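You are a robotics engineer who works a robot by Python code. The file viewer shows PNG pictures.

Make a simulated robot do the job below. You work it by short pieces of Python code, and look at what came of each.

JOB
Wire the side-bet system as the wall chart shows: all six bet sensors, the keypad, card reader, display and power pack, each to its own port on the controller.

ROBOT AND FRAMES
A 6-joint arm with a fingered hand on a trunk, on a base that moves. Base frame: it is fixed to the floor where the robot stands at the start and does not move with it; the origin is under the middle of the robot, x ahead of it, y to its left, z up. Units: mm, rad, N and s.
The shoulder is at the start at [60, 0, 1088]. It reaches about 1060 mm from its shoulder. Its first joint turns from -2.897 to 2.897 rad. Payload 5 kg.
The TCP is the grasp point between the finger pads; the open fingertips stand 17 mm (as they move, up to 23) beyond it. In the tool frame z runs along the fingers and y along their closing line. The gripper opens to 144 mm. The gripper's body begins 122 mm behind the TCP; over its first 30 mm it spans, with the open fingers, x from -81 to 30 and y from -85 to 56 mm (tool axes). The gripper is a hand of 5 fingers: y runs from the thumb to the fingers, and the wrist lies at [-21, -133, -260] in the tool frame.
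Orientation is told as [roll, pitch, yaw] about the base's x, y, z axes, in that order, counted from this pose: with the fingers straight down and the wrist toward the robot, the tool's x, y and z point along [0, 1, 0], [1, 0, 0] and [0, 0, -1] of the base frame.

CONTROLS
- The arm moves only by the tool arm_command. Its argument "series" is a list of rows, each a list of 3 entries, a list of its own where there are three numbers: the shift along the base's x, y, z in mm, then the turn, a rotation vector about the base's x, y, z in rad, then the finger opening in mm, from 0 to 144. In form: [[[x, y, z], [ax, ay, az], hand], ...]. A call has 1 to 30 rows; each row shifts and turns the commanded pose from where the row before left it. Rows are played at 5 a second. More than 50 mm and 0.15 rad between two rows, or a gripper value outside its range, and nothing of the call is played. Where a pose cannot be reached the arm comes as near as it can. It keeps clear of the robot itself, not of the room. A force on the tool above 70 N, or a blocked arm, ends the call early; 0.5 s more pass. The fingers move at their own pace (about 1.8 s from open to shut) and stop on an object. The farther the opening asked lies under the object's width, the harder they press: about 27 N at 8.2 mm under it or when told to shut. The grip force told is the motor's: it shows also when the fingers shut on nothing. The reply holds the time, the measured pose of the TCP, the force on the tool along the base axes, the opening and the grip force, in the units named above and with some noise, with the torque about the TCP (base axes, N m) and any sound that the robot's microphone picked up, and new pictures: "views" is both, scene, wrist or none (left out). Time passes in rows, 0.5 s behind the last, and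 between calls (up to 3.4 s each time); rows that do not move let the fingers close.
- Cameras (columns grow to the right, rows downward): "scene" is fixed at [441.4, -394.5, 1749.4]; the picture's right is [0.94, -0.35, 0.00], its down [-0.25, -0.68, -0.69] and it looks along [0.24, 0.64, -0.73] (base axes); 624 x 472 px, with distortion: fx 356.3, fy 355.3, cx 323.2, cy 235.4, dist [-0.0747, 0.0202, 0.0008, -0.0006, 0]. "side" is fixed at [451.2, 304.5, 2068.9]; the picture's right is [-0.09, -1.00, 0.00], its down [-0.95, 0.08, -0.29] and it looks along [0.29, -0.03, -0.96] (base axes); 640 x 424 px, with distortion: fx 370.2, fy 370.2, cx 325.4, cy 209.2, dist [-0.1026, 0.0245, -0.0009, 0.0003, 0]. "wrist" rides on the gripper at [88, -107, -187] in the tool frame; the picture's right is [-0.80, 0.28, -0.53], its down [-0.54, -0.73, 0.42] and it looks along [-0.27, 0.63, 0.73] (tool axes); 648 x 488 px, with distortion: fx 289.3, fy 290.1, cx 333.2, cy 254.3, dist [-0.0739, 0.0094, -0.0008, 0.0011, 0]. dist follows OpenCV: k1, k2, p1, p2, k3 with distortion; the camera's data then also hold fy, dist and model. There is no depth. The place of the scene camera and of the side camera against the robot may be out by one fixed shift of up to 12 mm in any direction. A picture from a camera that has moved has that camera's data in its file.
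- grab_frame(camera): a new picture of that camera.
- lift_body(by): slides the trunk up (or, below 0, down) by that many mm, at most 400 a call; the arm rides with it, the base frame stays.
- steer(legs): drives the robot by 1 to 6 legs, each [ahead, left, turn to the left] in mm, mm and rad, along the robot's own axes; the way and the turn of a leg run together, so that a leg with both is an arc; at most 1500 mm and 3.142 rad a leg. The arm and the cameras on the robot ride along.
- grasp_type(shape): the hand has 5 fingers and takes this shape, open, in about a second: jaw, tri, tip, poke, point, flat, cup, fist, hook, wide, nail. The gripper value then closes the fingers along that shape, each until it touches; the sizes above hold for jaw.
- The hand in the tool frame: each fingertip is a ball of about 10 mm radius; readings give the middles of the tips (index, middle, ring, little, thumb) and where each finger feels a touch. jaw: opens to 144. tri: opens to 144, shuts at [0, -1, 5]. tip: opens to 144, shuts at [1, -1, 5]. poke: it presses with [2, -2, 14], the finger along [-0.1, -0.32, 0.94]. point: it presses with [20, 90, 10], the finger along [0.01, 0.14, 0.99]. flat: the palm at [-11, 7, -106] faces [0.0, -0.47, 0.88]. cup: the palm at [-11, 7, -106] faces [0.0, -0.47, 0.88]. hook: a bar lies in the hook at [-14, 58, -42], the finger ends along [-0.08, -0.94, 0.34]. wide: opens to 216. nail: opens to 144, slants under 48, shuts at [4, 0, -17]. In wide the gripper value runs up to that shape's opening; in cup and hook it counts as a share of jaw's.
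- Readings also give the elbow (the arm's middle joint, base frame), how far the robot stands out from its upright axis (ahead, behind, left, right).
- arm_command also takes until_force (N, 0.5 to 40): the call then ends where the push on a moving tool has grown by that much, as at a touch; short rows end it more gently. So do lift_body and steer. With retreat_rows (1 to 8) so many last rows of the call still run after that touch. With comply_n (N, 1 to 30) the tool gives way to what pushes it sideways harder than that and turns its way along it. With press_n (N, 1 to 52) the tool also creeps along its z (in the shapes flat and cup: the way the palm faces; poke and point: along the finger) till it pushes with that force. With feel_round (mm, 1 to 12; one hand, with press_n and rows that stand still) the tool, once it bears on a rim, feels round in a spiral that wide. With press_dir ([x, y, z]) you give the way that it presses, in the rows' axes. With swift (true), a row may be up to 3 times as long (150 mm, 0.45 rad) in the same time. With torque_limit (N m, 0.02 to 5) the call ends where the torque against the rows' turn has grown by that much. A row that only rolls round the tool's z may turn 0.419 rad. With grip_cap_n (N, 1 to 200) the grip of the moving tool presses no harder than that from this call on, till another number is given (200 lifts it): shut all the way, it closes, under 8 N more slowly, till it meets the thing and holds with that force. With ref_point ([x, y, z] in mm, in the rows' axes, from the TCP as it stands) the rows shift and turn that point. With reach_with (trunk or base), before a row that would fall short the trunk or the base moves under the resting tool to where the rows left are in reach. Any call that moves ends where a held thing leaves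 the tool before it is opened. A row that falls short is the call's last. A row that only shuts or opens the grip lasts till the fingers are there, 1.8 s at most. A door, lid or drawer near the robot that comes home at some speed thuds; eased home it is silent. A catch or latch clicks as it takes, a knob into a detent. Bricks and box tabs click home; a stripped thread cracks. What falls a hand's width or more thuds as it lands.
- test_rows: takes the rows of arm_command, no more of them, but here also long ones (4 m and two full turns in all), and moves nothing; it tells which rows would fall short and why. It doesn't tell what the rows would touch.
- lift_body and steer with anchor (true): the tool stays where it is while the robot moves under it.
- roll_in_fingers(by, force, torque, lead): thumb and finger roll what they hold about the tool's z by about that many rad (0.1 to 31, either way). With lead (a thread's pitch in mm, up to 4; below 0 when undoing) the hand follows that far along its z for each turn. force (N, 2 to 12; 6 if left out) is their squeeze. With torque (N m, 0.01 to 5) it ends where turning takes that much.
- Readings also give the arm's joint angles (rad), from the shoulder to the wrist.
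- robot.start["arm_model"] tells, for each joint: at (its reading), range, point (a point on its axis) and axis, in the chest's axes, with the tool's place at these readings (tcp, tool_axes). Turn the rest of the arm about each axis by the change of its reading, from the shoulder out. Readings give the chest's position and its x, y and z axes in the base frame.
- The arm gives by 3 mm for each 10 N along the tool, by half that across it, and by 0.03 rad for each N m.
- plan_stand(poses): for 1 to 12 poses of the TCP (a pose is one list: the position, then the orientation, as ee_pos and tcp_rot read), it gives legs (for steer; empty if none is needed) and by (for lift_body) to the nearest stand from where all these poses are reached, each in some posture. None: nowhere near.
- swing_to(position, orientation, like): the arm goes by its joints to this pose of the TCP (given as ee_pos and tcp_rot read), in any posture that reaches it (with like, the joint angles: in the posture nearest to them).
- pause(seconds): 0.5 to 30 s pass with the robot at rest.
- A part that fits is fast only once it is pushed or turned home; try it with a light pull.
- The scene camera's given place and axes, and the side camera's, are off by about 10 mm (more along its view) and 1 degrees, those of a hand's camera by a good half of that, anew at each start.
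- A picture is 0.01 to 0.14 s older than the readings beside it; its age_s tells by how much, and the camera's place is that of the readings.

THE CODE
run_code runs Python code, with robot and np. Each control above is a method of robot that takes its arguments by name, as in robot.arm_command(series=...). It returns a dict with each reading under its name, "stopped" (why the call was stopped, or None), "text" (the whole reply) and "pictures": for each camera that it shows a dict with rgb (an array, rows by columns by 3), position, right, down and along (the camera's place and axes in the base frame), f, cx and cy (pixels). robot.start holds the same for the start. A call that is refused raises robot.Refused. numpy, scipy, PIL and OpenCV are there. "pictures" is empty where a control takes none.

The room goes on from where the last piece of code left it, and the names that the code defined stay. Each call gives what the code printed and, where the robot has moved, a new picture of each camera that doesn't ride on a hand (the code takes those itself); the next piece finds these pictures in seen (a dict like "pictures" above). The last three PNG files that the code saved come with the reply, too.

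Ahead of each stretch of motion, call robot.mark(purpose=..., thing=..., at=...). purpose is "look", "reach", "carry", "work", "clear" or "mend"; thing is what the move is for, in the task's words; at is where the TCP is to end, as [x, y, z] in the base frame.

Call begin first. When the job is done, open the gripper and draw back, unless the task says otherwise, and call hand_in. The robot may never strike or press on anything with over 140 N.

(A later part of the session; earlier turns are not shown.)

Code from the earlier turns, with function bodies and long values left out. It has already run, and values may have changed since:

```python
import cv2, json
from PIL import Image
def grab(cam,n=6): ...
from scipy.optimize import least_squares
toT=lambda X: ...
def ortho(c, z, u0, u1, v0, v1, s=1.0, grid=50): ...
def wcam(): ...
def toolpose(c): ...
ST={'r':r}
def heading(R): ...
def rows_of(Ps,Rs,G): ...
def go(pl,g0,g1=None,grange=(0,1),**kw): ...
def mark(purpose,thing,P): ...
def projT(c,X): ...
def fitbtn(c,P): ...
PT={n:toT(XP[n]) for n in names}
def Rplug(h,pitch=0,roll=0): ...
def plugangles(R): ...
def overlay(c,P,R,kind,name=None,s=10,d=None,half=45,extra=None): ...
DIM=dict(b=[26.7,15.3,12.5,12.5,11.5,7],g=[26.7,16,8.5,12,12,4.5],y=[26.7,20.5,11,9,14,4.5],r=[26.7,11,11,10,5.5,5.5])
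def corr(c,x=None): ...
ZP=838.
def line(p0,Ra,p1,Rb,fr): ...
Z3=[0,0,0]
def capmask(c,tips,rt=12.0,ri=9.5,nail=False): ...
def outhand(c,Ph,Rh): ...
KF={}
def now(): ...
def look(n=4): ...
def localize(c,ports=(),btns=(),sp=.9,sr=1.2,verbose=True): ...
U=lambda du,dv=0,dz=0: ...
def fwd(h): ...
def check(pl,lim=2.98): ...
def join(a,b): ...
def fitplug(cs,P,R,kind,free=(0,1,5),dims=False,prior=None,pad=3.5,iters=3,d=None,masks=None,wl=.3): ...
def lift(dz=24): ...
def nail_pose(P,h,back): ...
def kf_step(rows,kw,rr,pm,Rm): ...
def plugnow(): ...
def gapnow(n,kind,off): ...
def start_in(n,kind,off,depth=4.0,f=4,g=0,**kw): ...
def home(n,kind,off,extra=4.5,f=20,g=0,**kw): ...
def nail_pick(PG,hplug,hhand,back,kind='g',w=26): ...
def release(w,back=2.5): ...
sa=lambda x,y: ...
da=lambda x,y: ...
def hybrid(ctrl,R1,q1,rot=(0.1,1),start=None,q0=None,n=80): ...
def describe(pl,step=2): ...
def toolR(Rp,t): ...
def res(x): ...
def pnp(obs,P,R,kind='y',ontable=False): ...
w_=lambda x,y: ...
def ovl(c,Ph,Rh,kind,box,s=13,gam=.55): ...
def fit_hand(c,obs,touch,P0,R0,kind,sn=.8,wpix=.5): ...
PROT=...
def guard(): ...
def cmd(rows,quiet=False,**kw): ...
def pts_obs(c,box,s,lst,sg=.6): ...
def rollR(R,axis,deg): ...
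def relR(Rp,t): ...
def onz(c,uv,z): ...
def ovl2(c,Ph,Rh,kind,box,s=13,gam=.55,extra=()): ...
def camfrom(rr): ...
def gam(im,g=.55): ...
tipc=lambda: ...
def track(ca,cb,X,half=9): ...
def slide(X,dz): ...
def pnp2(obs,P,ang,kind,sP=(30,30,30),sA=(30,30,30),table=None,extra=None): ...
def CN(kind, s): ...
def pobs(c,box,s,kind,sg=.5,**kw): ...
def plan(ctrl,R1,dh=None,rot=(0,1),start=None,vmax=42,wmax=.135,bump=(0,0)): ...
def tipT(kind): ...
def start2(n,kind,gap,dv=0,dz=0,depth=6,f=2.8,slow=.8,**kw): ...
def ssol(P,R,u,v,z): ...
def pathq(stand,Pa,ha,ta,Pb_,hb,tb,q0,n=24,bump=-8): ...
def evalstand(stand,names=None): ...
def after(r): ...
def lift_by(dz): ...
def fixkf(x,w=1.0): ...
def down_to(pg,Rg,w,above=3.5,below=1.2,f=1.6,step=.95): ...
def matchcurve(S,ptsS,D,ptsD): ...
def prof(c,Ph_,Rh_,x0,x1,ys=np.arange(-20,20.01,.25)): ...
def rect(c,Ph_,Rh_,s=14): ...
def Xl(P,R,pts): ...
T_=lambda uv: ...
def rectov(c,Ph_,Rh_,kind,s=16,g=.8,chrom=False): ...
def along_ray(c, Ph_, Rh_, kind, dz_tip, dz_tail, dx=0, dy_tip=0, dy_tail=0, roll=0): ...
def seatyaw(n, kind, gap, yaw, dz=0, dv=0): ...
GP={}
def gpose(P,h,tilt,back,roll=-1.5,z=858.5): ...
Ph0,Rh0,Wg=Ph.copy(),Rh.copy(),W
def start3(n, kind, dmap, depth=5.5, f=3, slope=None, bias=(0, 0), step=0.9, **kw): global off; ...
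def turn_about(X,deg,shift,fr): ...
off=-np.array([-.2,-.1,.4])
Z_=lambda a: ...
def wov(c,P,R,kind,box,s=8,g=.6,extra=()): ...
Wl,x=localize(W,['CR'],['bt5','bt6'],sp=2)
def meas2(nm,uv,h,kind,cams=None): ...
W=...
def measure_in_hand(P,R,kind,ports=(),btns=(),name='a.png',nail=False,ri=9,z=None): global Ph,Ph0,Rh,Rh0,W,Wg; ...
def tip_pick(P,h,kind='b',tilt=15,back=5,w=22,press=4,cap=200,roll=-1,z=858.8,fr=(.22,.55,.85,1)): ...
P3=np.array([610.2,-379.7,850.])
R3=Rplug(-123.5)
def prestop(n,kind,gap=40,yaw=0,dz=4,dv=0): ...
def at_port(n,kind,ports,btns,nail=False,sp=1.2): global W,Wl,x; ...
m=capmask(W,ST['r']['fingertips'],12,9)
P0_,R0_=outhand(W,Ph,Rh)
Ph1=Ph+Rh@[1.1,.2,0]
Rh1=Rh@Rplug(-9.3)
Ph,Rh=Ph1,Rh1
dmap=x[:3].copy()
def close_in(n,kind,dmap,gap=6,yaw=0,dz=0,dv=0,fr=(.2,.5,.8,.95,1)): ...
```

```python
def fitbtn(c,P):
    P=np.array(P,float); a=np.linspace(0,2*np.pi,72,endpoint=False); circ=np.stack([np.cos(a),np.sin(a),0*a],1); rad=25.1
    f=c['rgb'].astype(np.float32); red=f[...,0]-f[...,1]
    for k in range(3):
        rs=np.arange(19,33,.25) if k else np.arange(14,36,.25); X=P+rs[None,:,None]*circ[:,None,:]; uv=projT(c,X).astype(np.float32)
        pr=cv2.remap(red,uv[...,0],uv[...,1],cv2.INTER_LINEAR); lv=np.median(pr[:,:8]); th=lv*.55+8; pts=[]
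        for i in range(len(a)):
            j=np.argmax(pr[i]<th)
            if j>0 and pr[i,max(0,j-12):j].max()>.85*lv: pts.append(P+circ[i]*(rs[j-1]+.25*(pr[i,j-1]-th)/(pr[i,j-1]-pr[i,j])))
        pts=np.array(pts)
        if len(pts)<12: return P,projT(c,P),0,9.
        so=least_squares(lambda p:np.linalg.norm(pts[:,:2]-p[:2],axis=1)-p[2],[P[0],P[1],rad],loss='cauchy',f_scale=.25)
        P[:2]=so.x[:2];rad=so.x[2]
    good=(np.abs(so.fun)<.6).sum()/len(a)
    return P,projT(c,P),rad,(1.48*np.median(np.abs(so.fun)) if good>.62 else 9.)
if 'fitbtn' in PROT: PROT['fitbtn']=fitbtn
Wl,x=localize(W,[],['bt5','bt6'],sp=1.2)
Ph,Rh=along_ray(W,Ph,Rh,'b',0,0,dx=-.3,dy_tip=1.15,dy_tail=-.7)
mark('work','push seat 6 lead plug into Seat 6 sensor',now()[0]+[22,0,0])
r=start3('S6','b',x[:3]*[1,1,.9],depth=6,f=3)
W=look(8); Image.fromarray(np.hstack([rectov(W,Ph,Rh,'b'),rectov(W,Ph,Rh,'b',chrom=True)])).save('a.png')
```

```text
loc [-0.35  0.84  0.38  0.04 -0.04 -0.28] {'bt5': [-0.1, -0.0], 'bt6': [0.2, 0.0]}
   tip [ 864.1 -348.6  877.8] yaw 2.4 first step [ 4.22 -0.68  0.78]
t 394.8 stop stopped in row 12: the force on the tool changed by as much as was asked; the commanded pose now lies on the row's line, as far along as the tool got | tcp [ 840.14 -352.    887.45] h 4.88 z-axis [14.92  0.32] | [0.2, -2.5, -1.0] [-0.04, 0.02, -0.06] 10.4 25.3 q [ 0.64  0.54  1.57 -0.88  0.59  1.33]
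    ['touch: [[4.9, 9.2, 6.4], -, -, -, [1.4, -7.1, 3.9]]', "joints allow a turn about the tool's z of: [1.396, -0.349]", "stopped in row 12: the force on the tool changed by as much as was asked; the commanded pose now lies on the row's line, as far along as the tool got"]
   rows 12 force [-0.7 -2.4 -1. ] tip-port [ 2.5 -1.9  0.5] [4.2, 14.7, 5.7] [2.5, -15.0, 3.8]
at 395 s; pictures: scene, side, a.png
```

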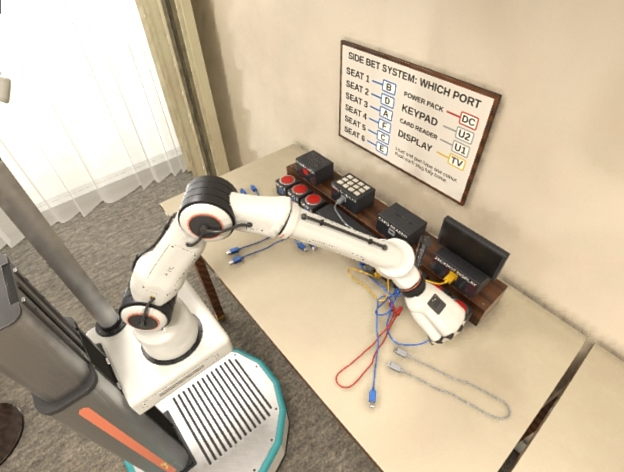

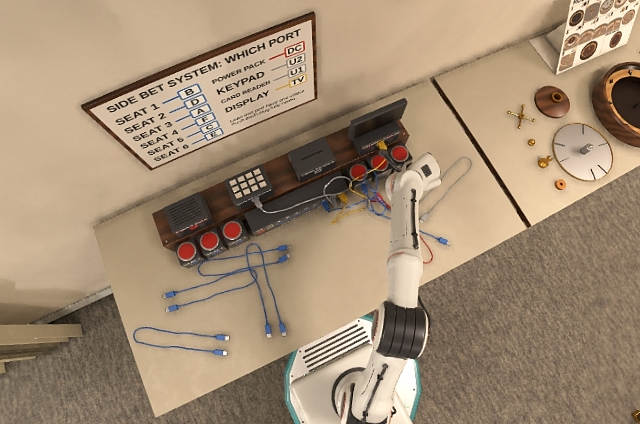

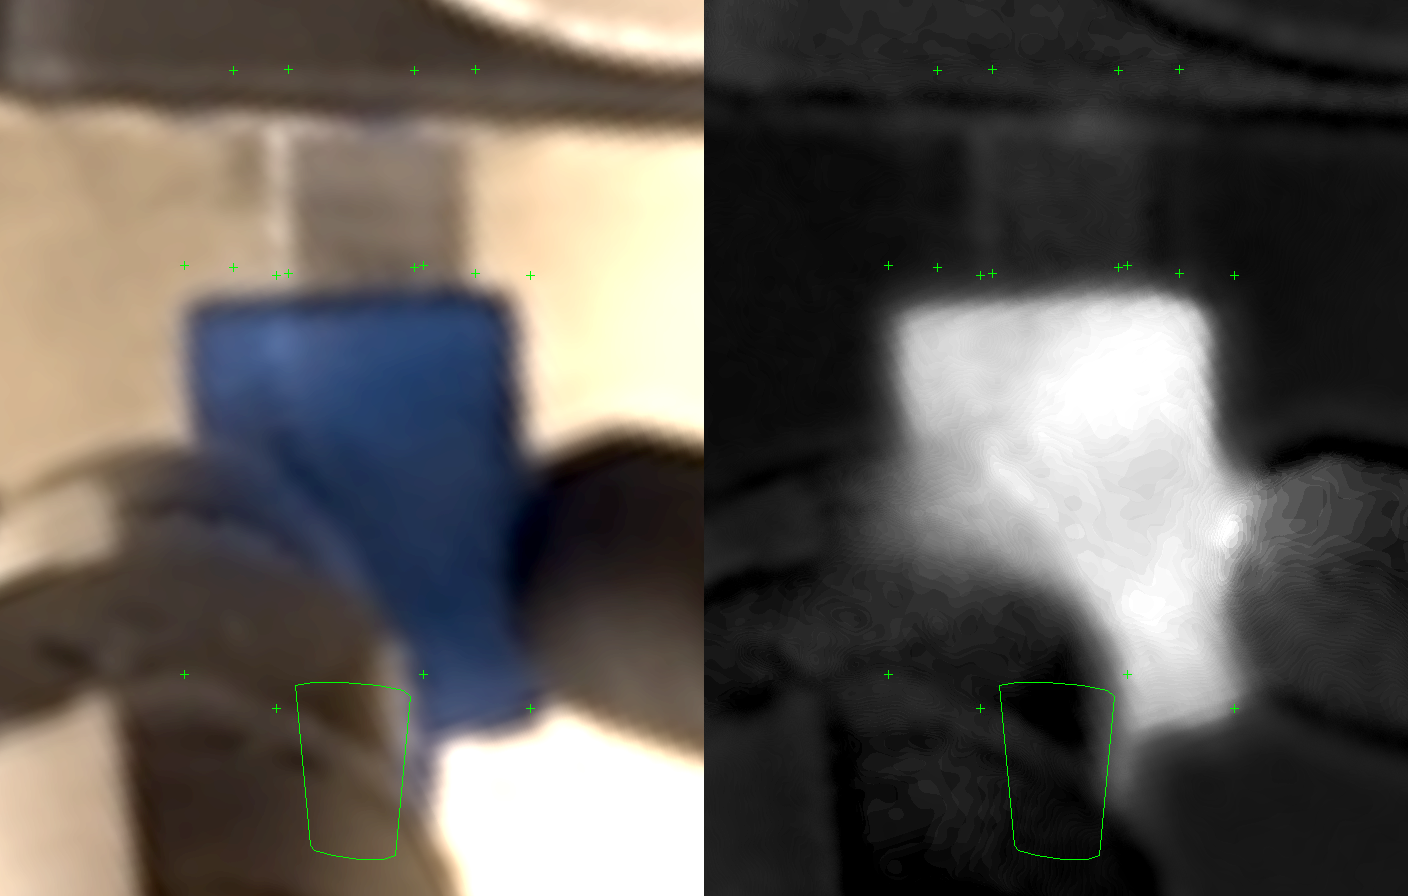

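```python
def push(d,f=18,dv=0,dz=0,step=1.6,g=0,**kw):
    k=int(np.ceil(d/step)); r=cmd([[U(d/k,dv/k,dz/k),Z3,g]]*k,until_force=f,**kw)
    print('   force',toT(r['wrist_force']).round(1),r['fingertips'][0],r['fingertips'][4],'SNAP' if 'snap' in r['text'] else ''); return r
def check_pic(n,kind,depth=None,yaw=0,ports=(),btns=(),box=(250,265,380,385)):
    global W,Wl,x
    W=look(8); Wl,x=localize(W,ports,btns,sp=1.5); depth=DIM[kind][3] if depth is None else depth
    Image.fromarray(wov(Wl,seatyaw(n,kind,-depth,yaw),Rplug(yaw),kind,box,8)).save('c.png')
r=push(19,17,dv=0.3)
check_pic('S6','b',btns=['bt5','bt6'])
```

```text
t 397.6 stop stopped in row 10: the force on the tool changed by as much as was asked; the commanded pose now lies on the row's line, as far along as the tool got | tcp [ 847.69 -352.01  887.61] h 4.84 z-axis [14.86  0.33] | [-5.1, -3.6, 0.1] [-0.03, 0.01, -0.06] 9.5 26.9 q [ 0.64  0.55  1.54 -0.86  0.62  1.31]
    ['touch: [[2.4, 9.4, 6.0], -, -, -, [-0.5, -7.6, 3.9]]', "joints allow a turn about the tool's z of: [1.222, -0.349]", "stopped in row 10: the force on the tool changed by as much as was asked; the commanded pose now lies on the row's line, as far along as the tool got"]
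   force [-6.1 -1.5  0.1] [2.0, 15.1, 6.0] [-1.1, -15.3, 3.2] 
loc [-0.4   0.2  -0.13  0.   -0.   -0.05] {'bt5': [-1.0, -0.5], 'bt6': [0.0, 0.0]}
at 398 s; pictures: scene, side, c.png
```

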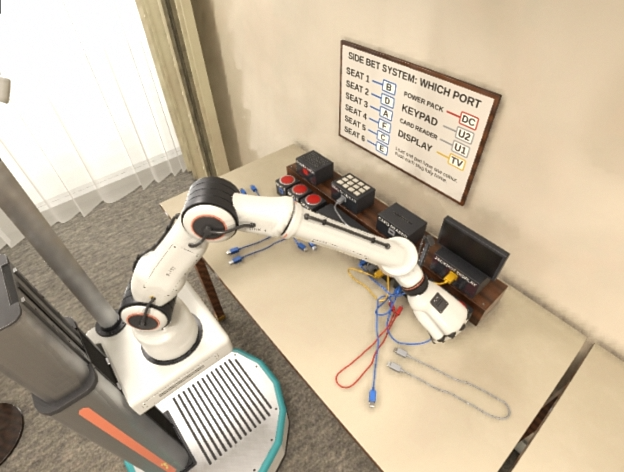

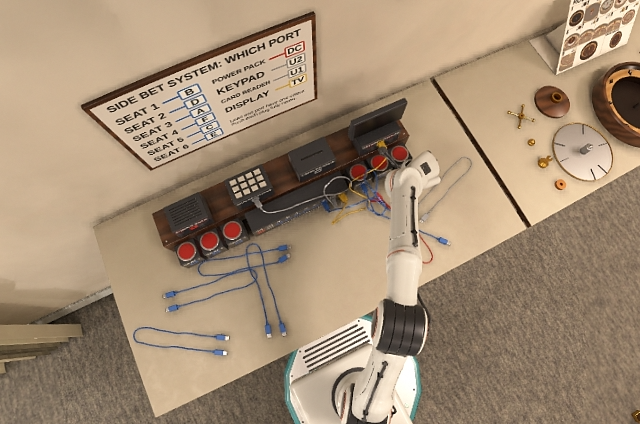

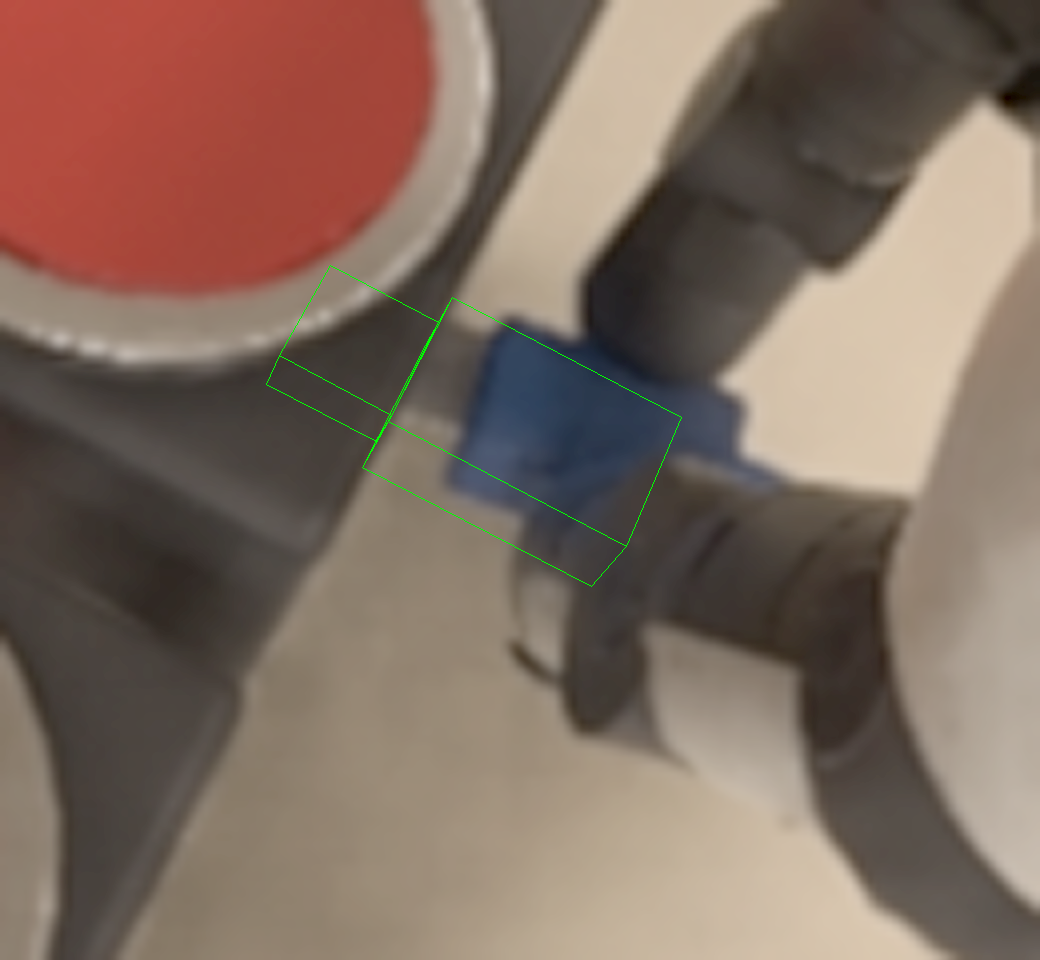

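```python
r=cmd([[U(-1,2),Z3,0],[U(0,2.2),Z3,0]]+[[U(1.6,.08),Z3,0]]*8,until_force=19); print(toT(r['wrist_force']).round(1),r['fingertips'][0],r['fingertips'][4])
check_pic('S6','b',btns=['bt5','bt6'])
```

```text
t 399.9 stop None | tcp [ 858.17 -347.43  887.32] h 4.83 z-axis [14.85  0.33] | [-14.7, -12.5, 3.1] [-0.09, 0.07, -0.25] 10.6 26.6 q [ 0.62  0.56  1.53 -0.89  0.63  1.33]
    ['touch: [[1.4, 10.0, 5.6], -, -, -, [-5.8, -5.5, 3.2]]', "joints allow a turn about the tool's z of: [1.222, -0.349]"]
[-18.2  -6.4   3.1] [1.8, 16.9, 5.5] [-5.2, -13.2, 2.7]
loc [-2.02 -0.29  0.06  0.01 -0.02 -0.07] {'bt5': [-1.2, -0.6], 'bt6': [0.0, 0.0]}
at 400 s; pictures: scene, side, c.png
```

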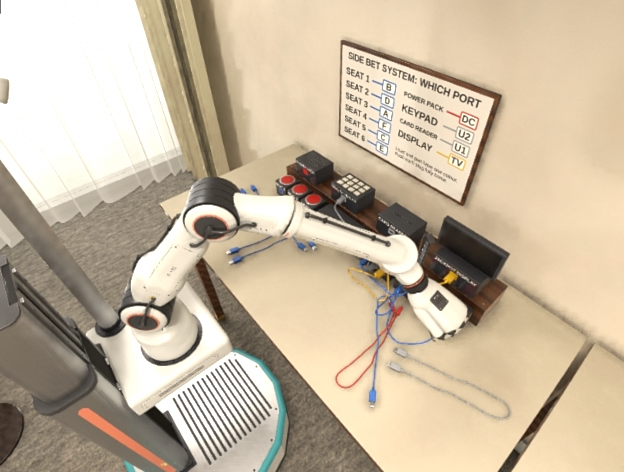

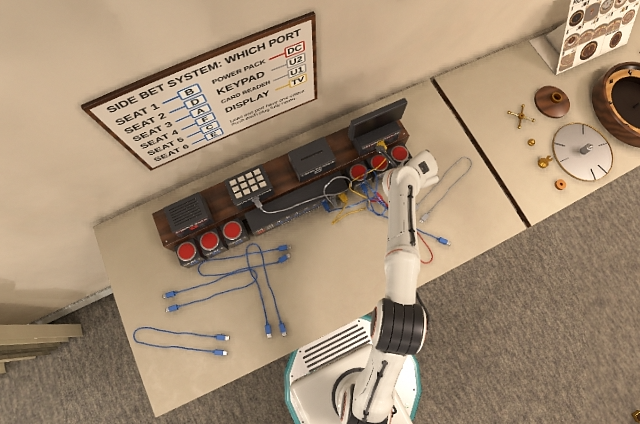

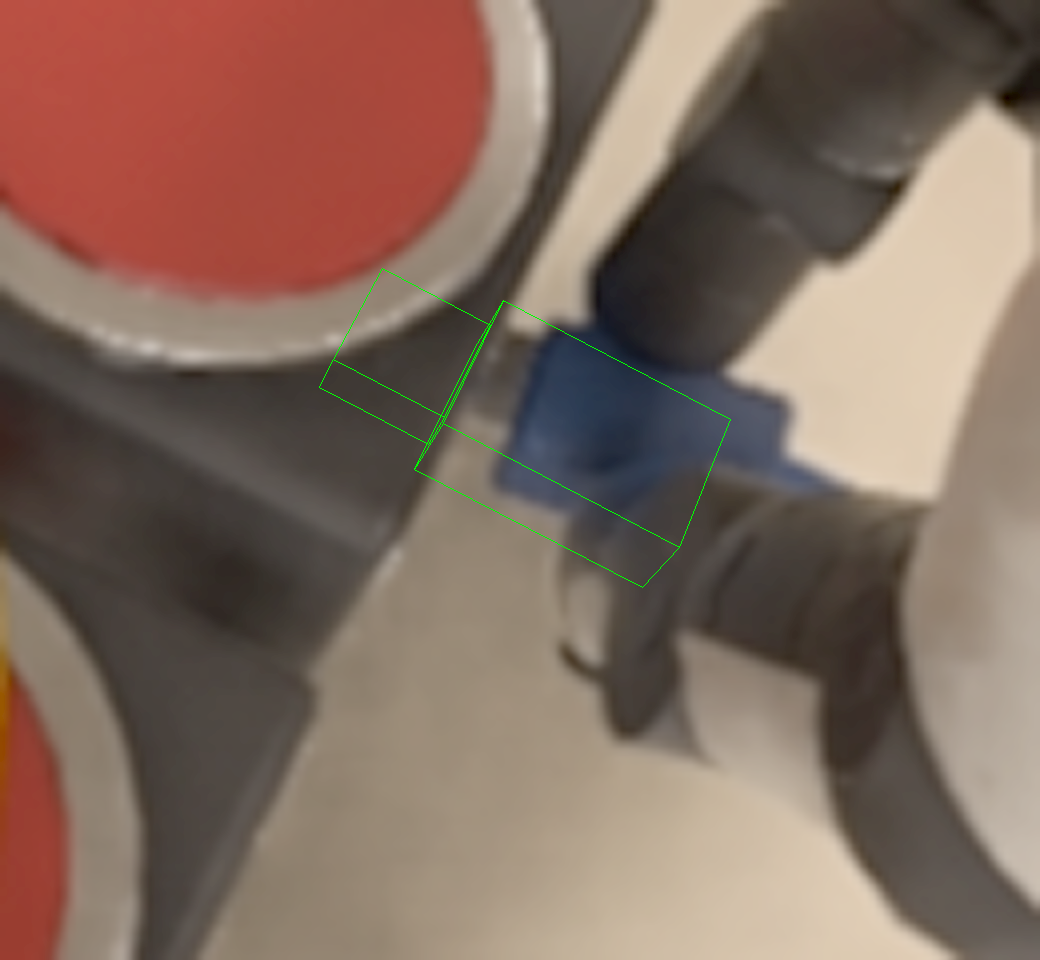

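```python
def regrip_tail(n,kind,depth,yaw,wopen=19,heading_=None,back0=6,dv0=0,dz=0,L=None):
    p,R=now(); L=DIM[kind][0]+(13.5 if kind=='b' else DIM[kind][3]) if L is None else L
    X=PT[n]+[depth,0,0]-fwd(yaw)*(L+8.2)+[0,0,dz]+off; R1=R if heading_ is None else Z_(heading_-heading(R))@R
    pt=X-R1@[.9,.2,4.8]; print('   target',pt.round(1))
    pm=np.r_[p[0]-back0,p[1]+dv0,p[2]]
    Ps=np.array([p,p+(pm-p)*.6,pm,pm+[-1,0,0],pm+(pt-pm)*[.3,.4,.1],pm+(pt-pm)*[.7,.8,.5],pt]); Rs=list(line(p,R,p,R1,[0,0,0,.3,.7,1])[1])
    return cmd(rows_of(Ps,Rs,[0,0]+[wopen]*5))
off=np.array([.3,-.4,-.2])
mark('mend','seat 6 lead plug, wedged half in: regrip at its tail',[828,-356,884])
r=regrip_tail('S6','b',6.5,10,back0=8,dv0=-4.5); print(r['fingertips'][0],r['fingertips'][4])
check_pic('S6','b',depth=5.5,yaw=10,btns=['bt5','bt6'])
```

```text
target [ 828.3 -357.8  882.8]
t 401.5 stop None | tcp [ 829.62 -357.75  882.66] h 4.90 z-axis [14.86  0.31] | [0.4, -0.1, 0.9] [0.02, -0.02, 0.01] 21.5 0.0 q [ 0.66  0.53  1.6  -0.87  0.56  1.33]
    ["joints allow a turn about the tool's z of: [1.396, -0.349]"]
[1.1, 21.0, 6.1] [-4.2, -18.3, 2.9]
loc [ 0.36  1.4   0.93 -0.02 -0.03 -0.02] {'bt5': [-0.0, 0.0], 'bt6': [0.0, -0.0]}
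at 401 s; pictures: scene, side, c.png
```

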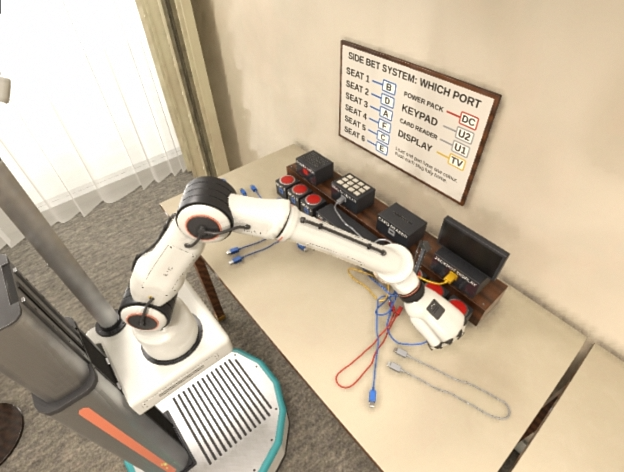

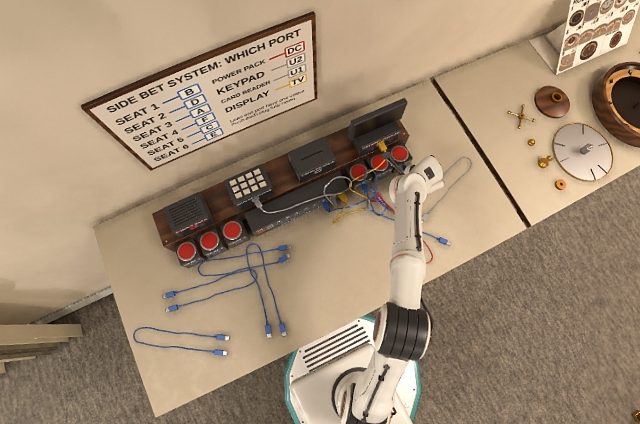

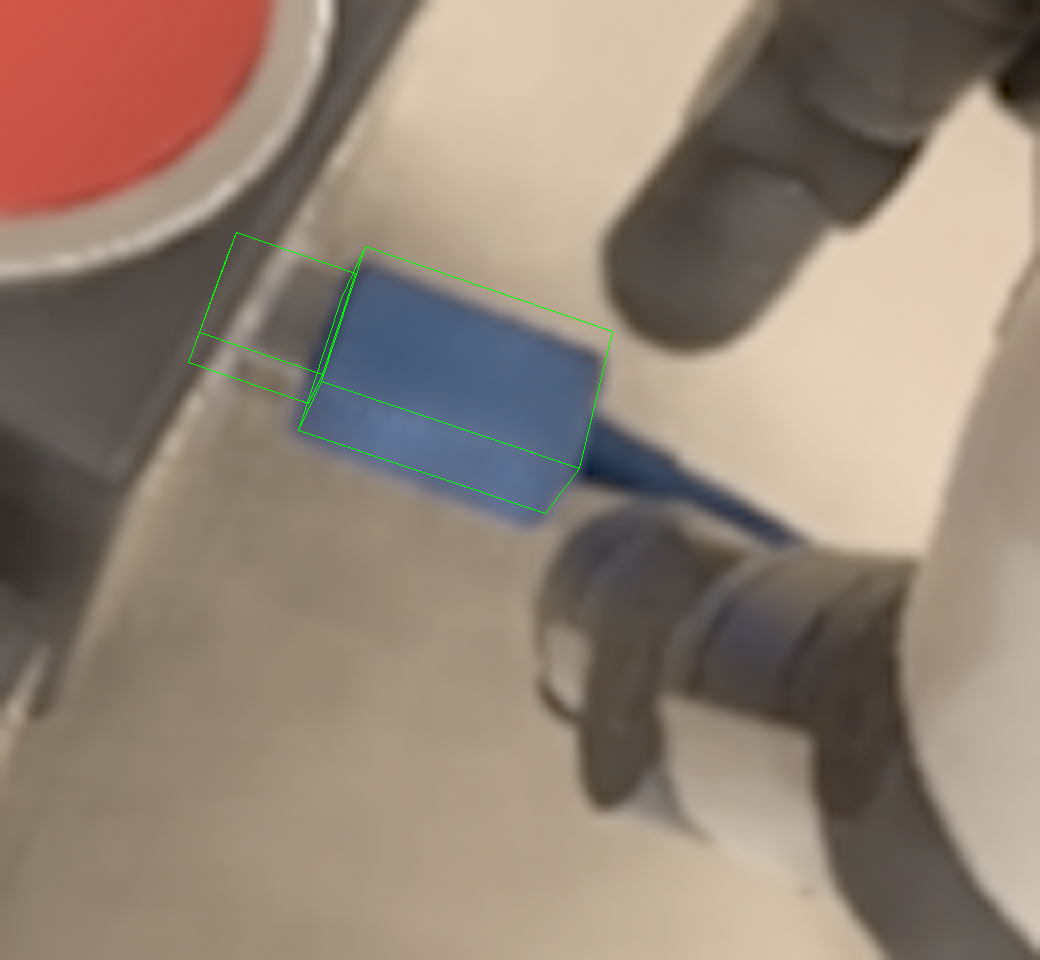

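```python
mark('work','push seat 6 lead plug home',[845,-350,883])
r=cmd([[U(0,1.5,0),Z3,0],[U(0,1.5),Z3,0],[U(.3,2),Z3,0],[U(.6,1.8),Z3,0]],grip_cap_n=12); print(toT(r['wrist_force']).round(1),r['fingertips'][0],r['fingertips'][4])
check_pic('S6','b',depth=6,yaw=0,btns=['bt5','bt6'])
```

```text
t 402.8 stop None | tcp [ 830.67 -350.77  882.7 ] h 4.93 z-axis [14.84  0.31] | [-1.4, -2.1, 0.0] [0.01, 0.01, -0.04] 8.6 10.0 q [ 0.65  0.52  1.61 -0.89  0.56  1.35]
    ['touch: [[4.9, 7.2, 5.5], -, -, -, [3.3, -7.2, 5.5]]', "joints allow a turn about the tool's z of: [1.396, -0.349]"]
[-2.1 -1.5  0. ] [0.3, 13.9, 6.1] [-0.7, -14.8, 4.3]
loc [ 0.21  1.4   0.16  0.05 -0.   -0.27] {'bt5': [-0.1, -0.0], 'bt6': [0.1, 0.1]}
at 403 s; pictures: scene, side, c.png
```

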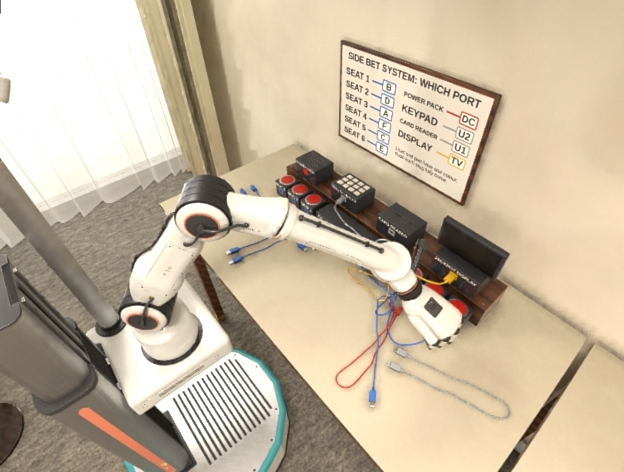

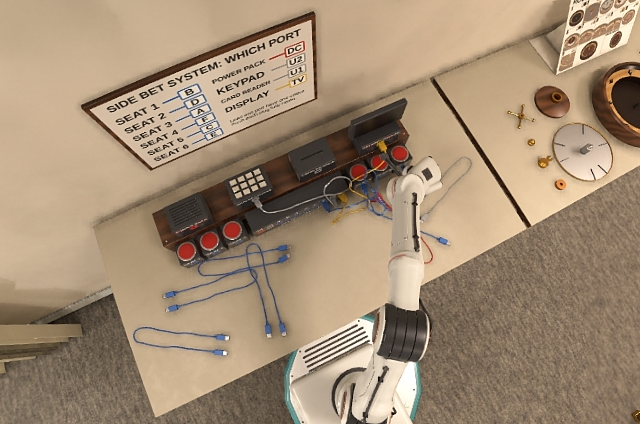

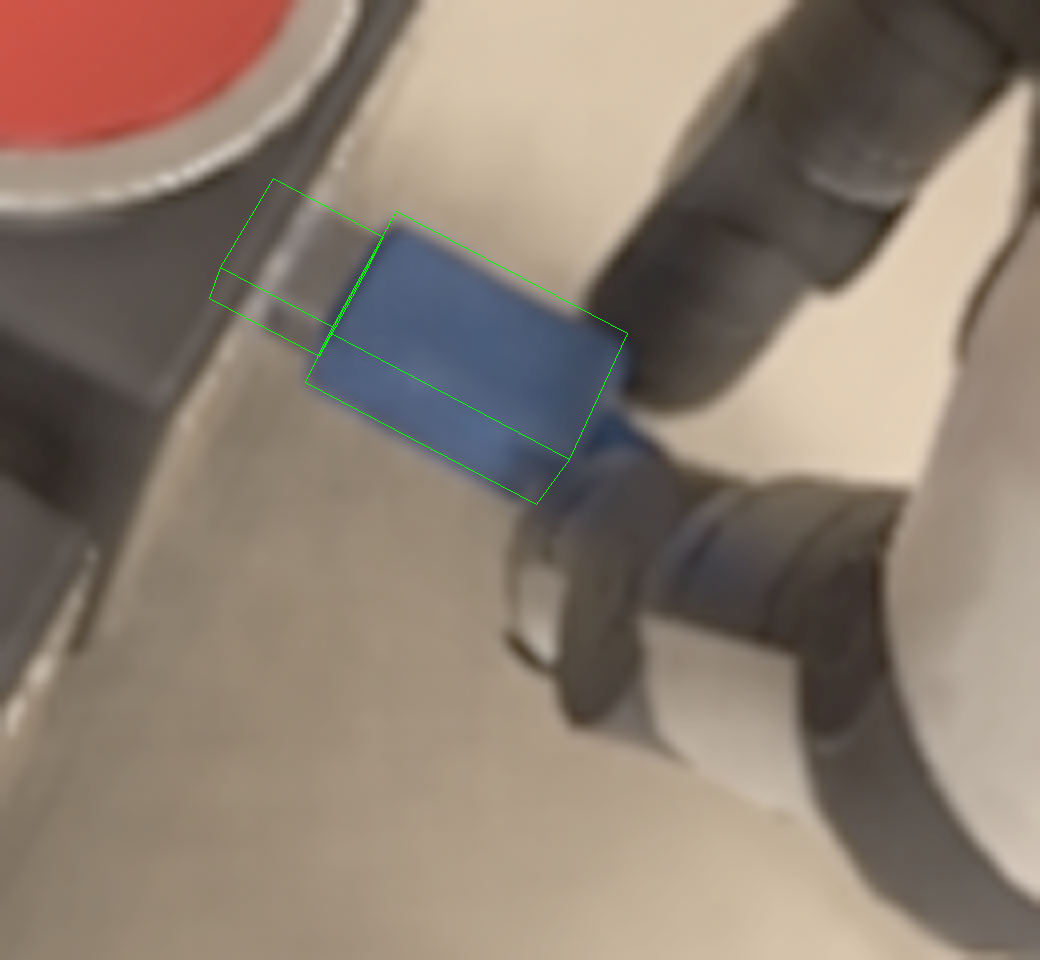

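```python
r=push(13,19,grip_cap_n=200)
check_pic('S6','b',yaw=0,btns=['bt5','bt6'])
```

```text
t 405.4 stop stopped in row 9: the force on the tool changed by as much as was asked; the commanded pose now lies on the row's line, as far along as the tool got | tcp [ 835.1  -350.76  882.04] h 4.91 z-axis [14.83  0.3 ] | [-4.9, -3.0, -0.8] [-0.02, 0.04, -0.14] 5.6 27.2 q [ 0.65  0.53  1.6  -0.9   0.58  1.36]
    ['touch: [[5.7, 6.2, 5.7], -, -, -, [2.3, -3.0, 5.5]]', "joints allow a turn about the tool's z of: [1.396, -0.349]", 'heard: snap', "stopped in row 9: the force on the tool changed by as much as was asked; the commanded pose now lies on the row's line, as far along as the tool got"]
   force [-5.6 -1.  -0.8] [1.9, 10.7, 5.2] [0.7, -9.3, 2.9] SNAP
loc [-0.52  0.08  0.03  0.17 -0.01 -0.86] {'bt5': [-0.2, -0.1], 'bt6': [0.5, 0.2]}
at 405 s; pictures: scene, side, c.png
```

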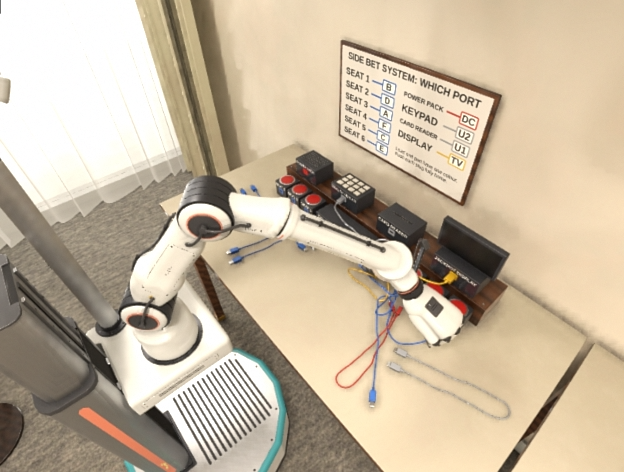

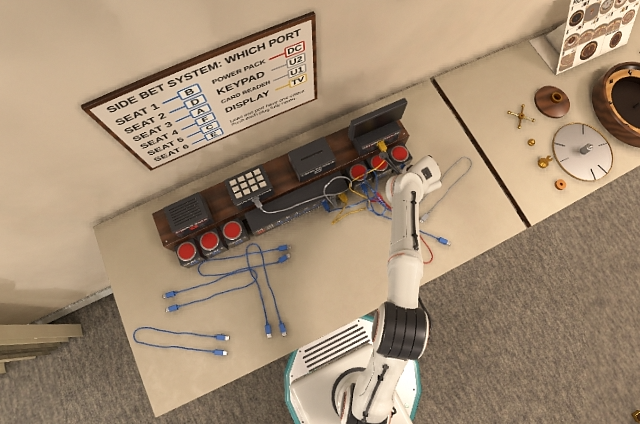

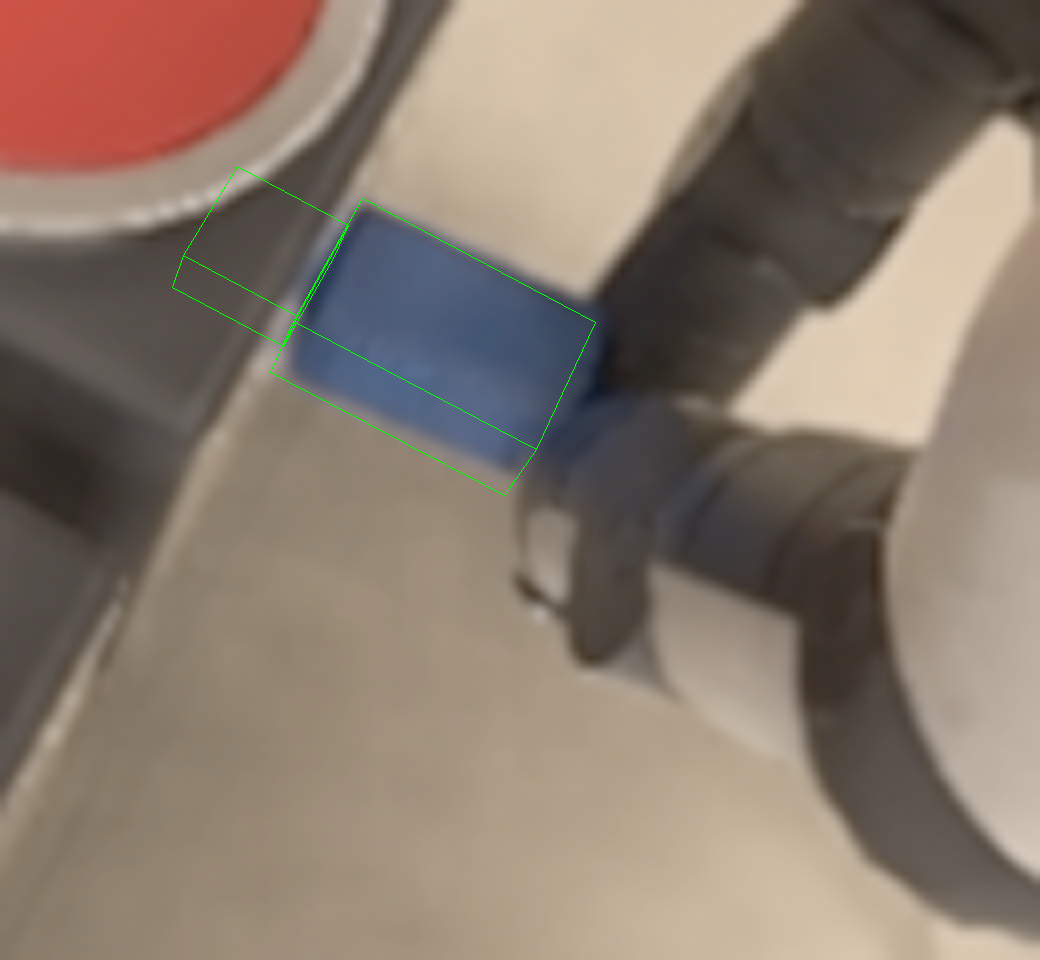

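```python
S=corr(grab('scene',10)); D=corr(grab('side',10)); im_=meas2('b6b',GP['b6b'][0][:2],-143,'b',[S])
def leave_to(nm,kind,w=22,tilt=15,back=5,above=18,via=None,dh=None,rot=(.15,.95),bump=(0,0),up=(-8,0,55),wopen=None,thing='',run=True,hh=None):
    P,Rp=GP[nm]; hP=plugangles(Rp)[0] if hh is None else hh; pg,Rg=gpose(P,hP,tilt,back,roll=-1,z=858.8); p,R=now(); pa=pg+[0,0,above]
    p1=p+[-3,0,0]; ctrl=[p1+up]+(via or [])+[pa+[0,0,55],pa]
    pl=plan(ctrl,Rg,dh=dh,rot=rot,start=(p1,R),wmax=.145,bump=bump); ok=check(pl)
    if not(ok and run): return pl
    mark('clear','seated plug',p+[-20,0,45]); wo=wopen or w
    cmd([[U(-3),Z3,wo],[Z3,Z3,wo]],grip_cap_n=200)
    mark('reach',thing,pg); r=go(pl,wo,w,grange=(.2,.4)); over(nm,kind); return pl
def over(nm,kind,nail=False):
    global W,P3,R3
    P,Rp=GP[nm]; W=look(10); Image.fromarray(cv2.resize(gam(W['rgb'],.8),None,fx=1.6,fy=1.6,interpolation=cv2.INTER_CUBIC)).save('c.png')
    P3,R3,d3,e=fitplug(W,np.r_[P[:2],ZP+DIM[kind][2]/2],Rp,kind,masks=[capmask(W,ST['r']['fingertips'],nail=nail)]); print('over',P3,plugangles(R3),round(e,2)); overlay(W,P3,R3,kind,'a.png',s=8)
hb=plugangles(GP['b6b'][1])[0]
pl=leave_to('b6b','b',dh=hb-heading(now()[1]),thing='seat 6 lead, second plug')
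```

```text
b6b [ 578.5 -349.6  850.3] [-141.9   -0.     0. ] 0.69
rows 21 maxerr 0.0 max dq 0.15 qmax [ 0.85  0.9   1.7  -0.87  2.57  2.3 ] qmin [ 0.58  0.4   0.96 -1.28  0.57  1.32] end [ 0.85  0.9   0.99 -1.17  2.5   2.3 ]
t 406.9 stop None | tcp [ 832.02 -350.97  882.02] h 4.90 z-axis [14.79  0.26] | [0.3, 0.0, 0.9] [0.03, 0.02, 0.02] 22.2 0.3 q [ 0.65  0.52  1.6  -0.9   0.57  1.35]
    ["joints allow a turn about the tool's z of: [1.396, -0.349]"]
t 411.6 stop None | tcp [ 582.91 -344.26  876.91] h -141.91 z-axis [-12.34  -8.35] | [-0.1, 0.2, 0.4] [0.02, -0.02, -0.04] 22.2 0.0 q [ 0.85  0.9   0.99 -1.18  2.52  2.29]
    ["joints allow a turn about the tool's z of: [0.524, -2.967]"]
over [ 579.38 -350.52  849.96] [-141.78   -0.      0.  ] 0.8
at 412 s; pictures: scene, side, c.png, a.png
```

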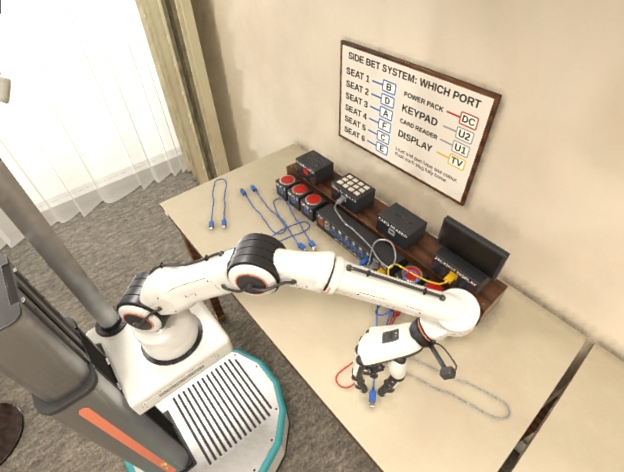

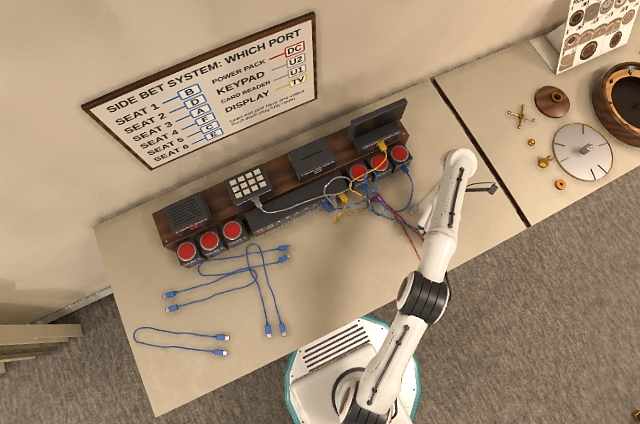

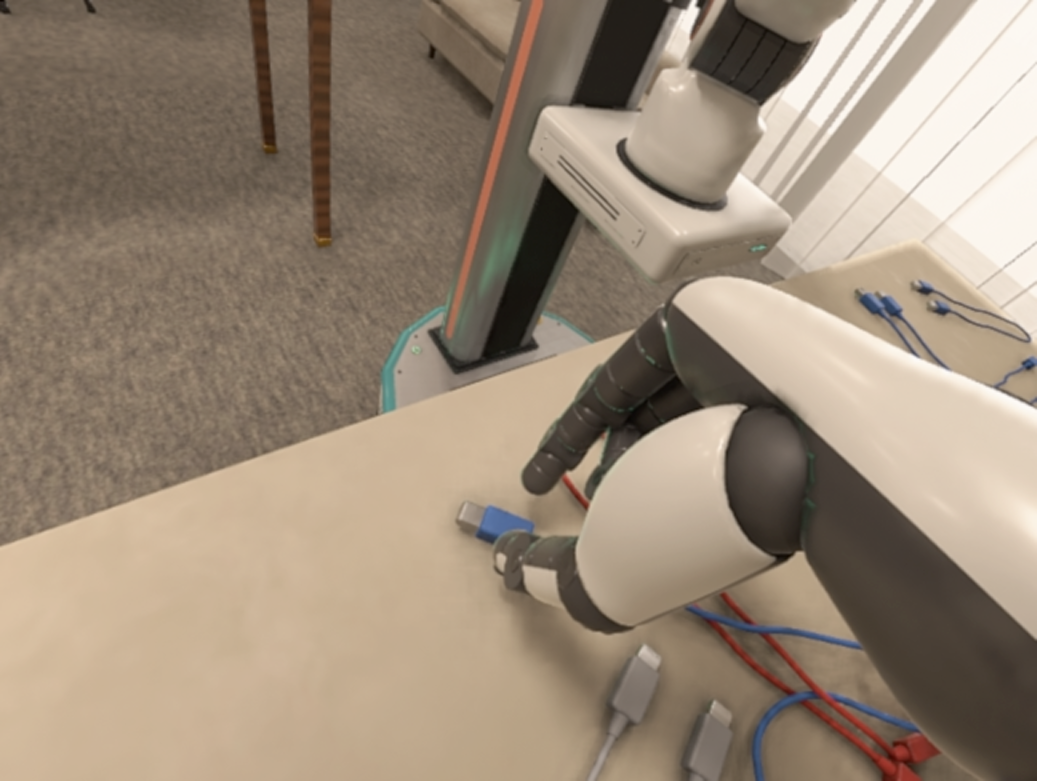

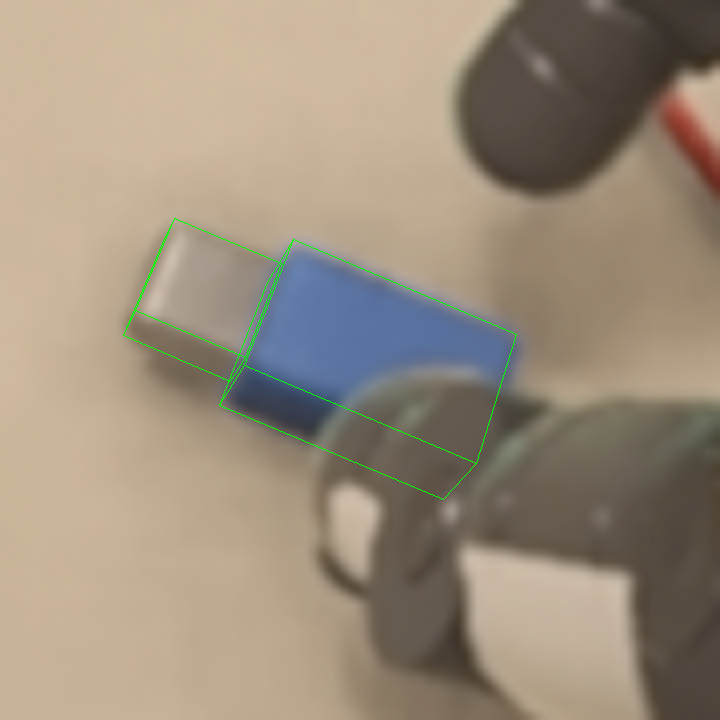

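```python
r=tip_pick(P3,-141.8,back=5.3)
if r: measure_in_hand(P3,R3,'b')
S=corr(grab('scene',10)); D=corr(grab('side',10)); Image.fromarray(np.hstack([ortho(D,860,620,920,-300,100,1.9),ortho(S,860,620,920,-300,100,1.9)])).save('b.png')
```

```text
t 412.9 stop None | tcp [ 584.   -344.77  858.85] h -141.77 z-axis [-12.35  -8.39] | [1.0, 0.0, 0.3] [0.02, 0.01, 0.0] 22.2 0.1 q [ 0.85  0.92  1.   -1.14  2.45  2.34]
    ["joints allow a turn about the tool's z of: [0.524, -2.967]"]
t 415.0 stop None | tcp [ 584.05 -344.68  857.17] h -141.76 z-axis [-12.36  -8.4 ] | [-1.2, 0.1, 3.3] [-0.03, -0.04, 0.0] 11.1 26.7 q [ 0.85  0.92  1.   -1.13  2.45  2.34]
    ['mean force: [0.18, -0.19, 2.75]', 'touch: [[0.5, 8.0, 4.9], -, -, -, [-0.4, -9.1, 4.9]]', "joints allow a turn about the tool's z of: [0.524, -2.967]"]
[0.8, 15.5, 5.1] [-1.1, -16.3, 4.1] [-1.1  0.5  3.3] true [ 584.24 -344.48  857.96] read [ 584.25 -344.97  857.8 ]
plug [ 579.48 -348.36  849.96] [-134.81   -0.      0.  ] 1.24 Ph [ 3.84 -0.27  9.32] yaw in hand 6.9
at 415 s; pictures: scene, side, a.png, b.png
```

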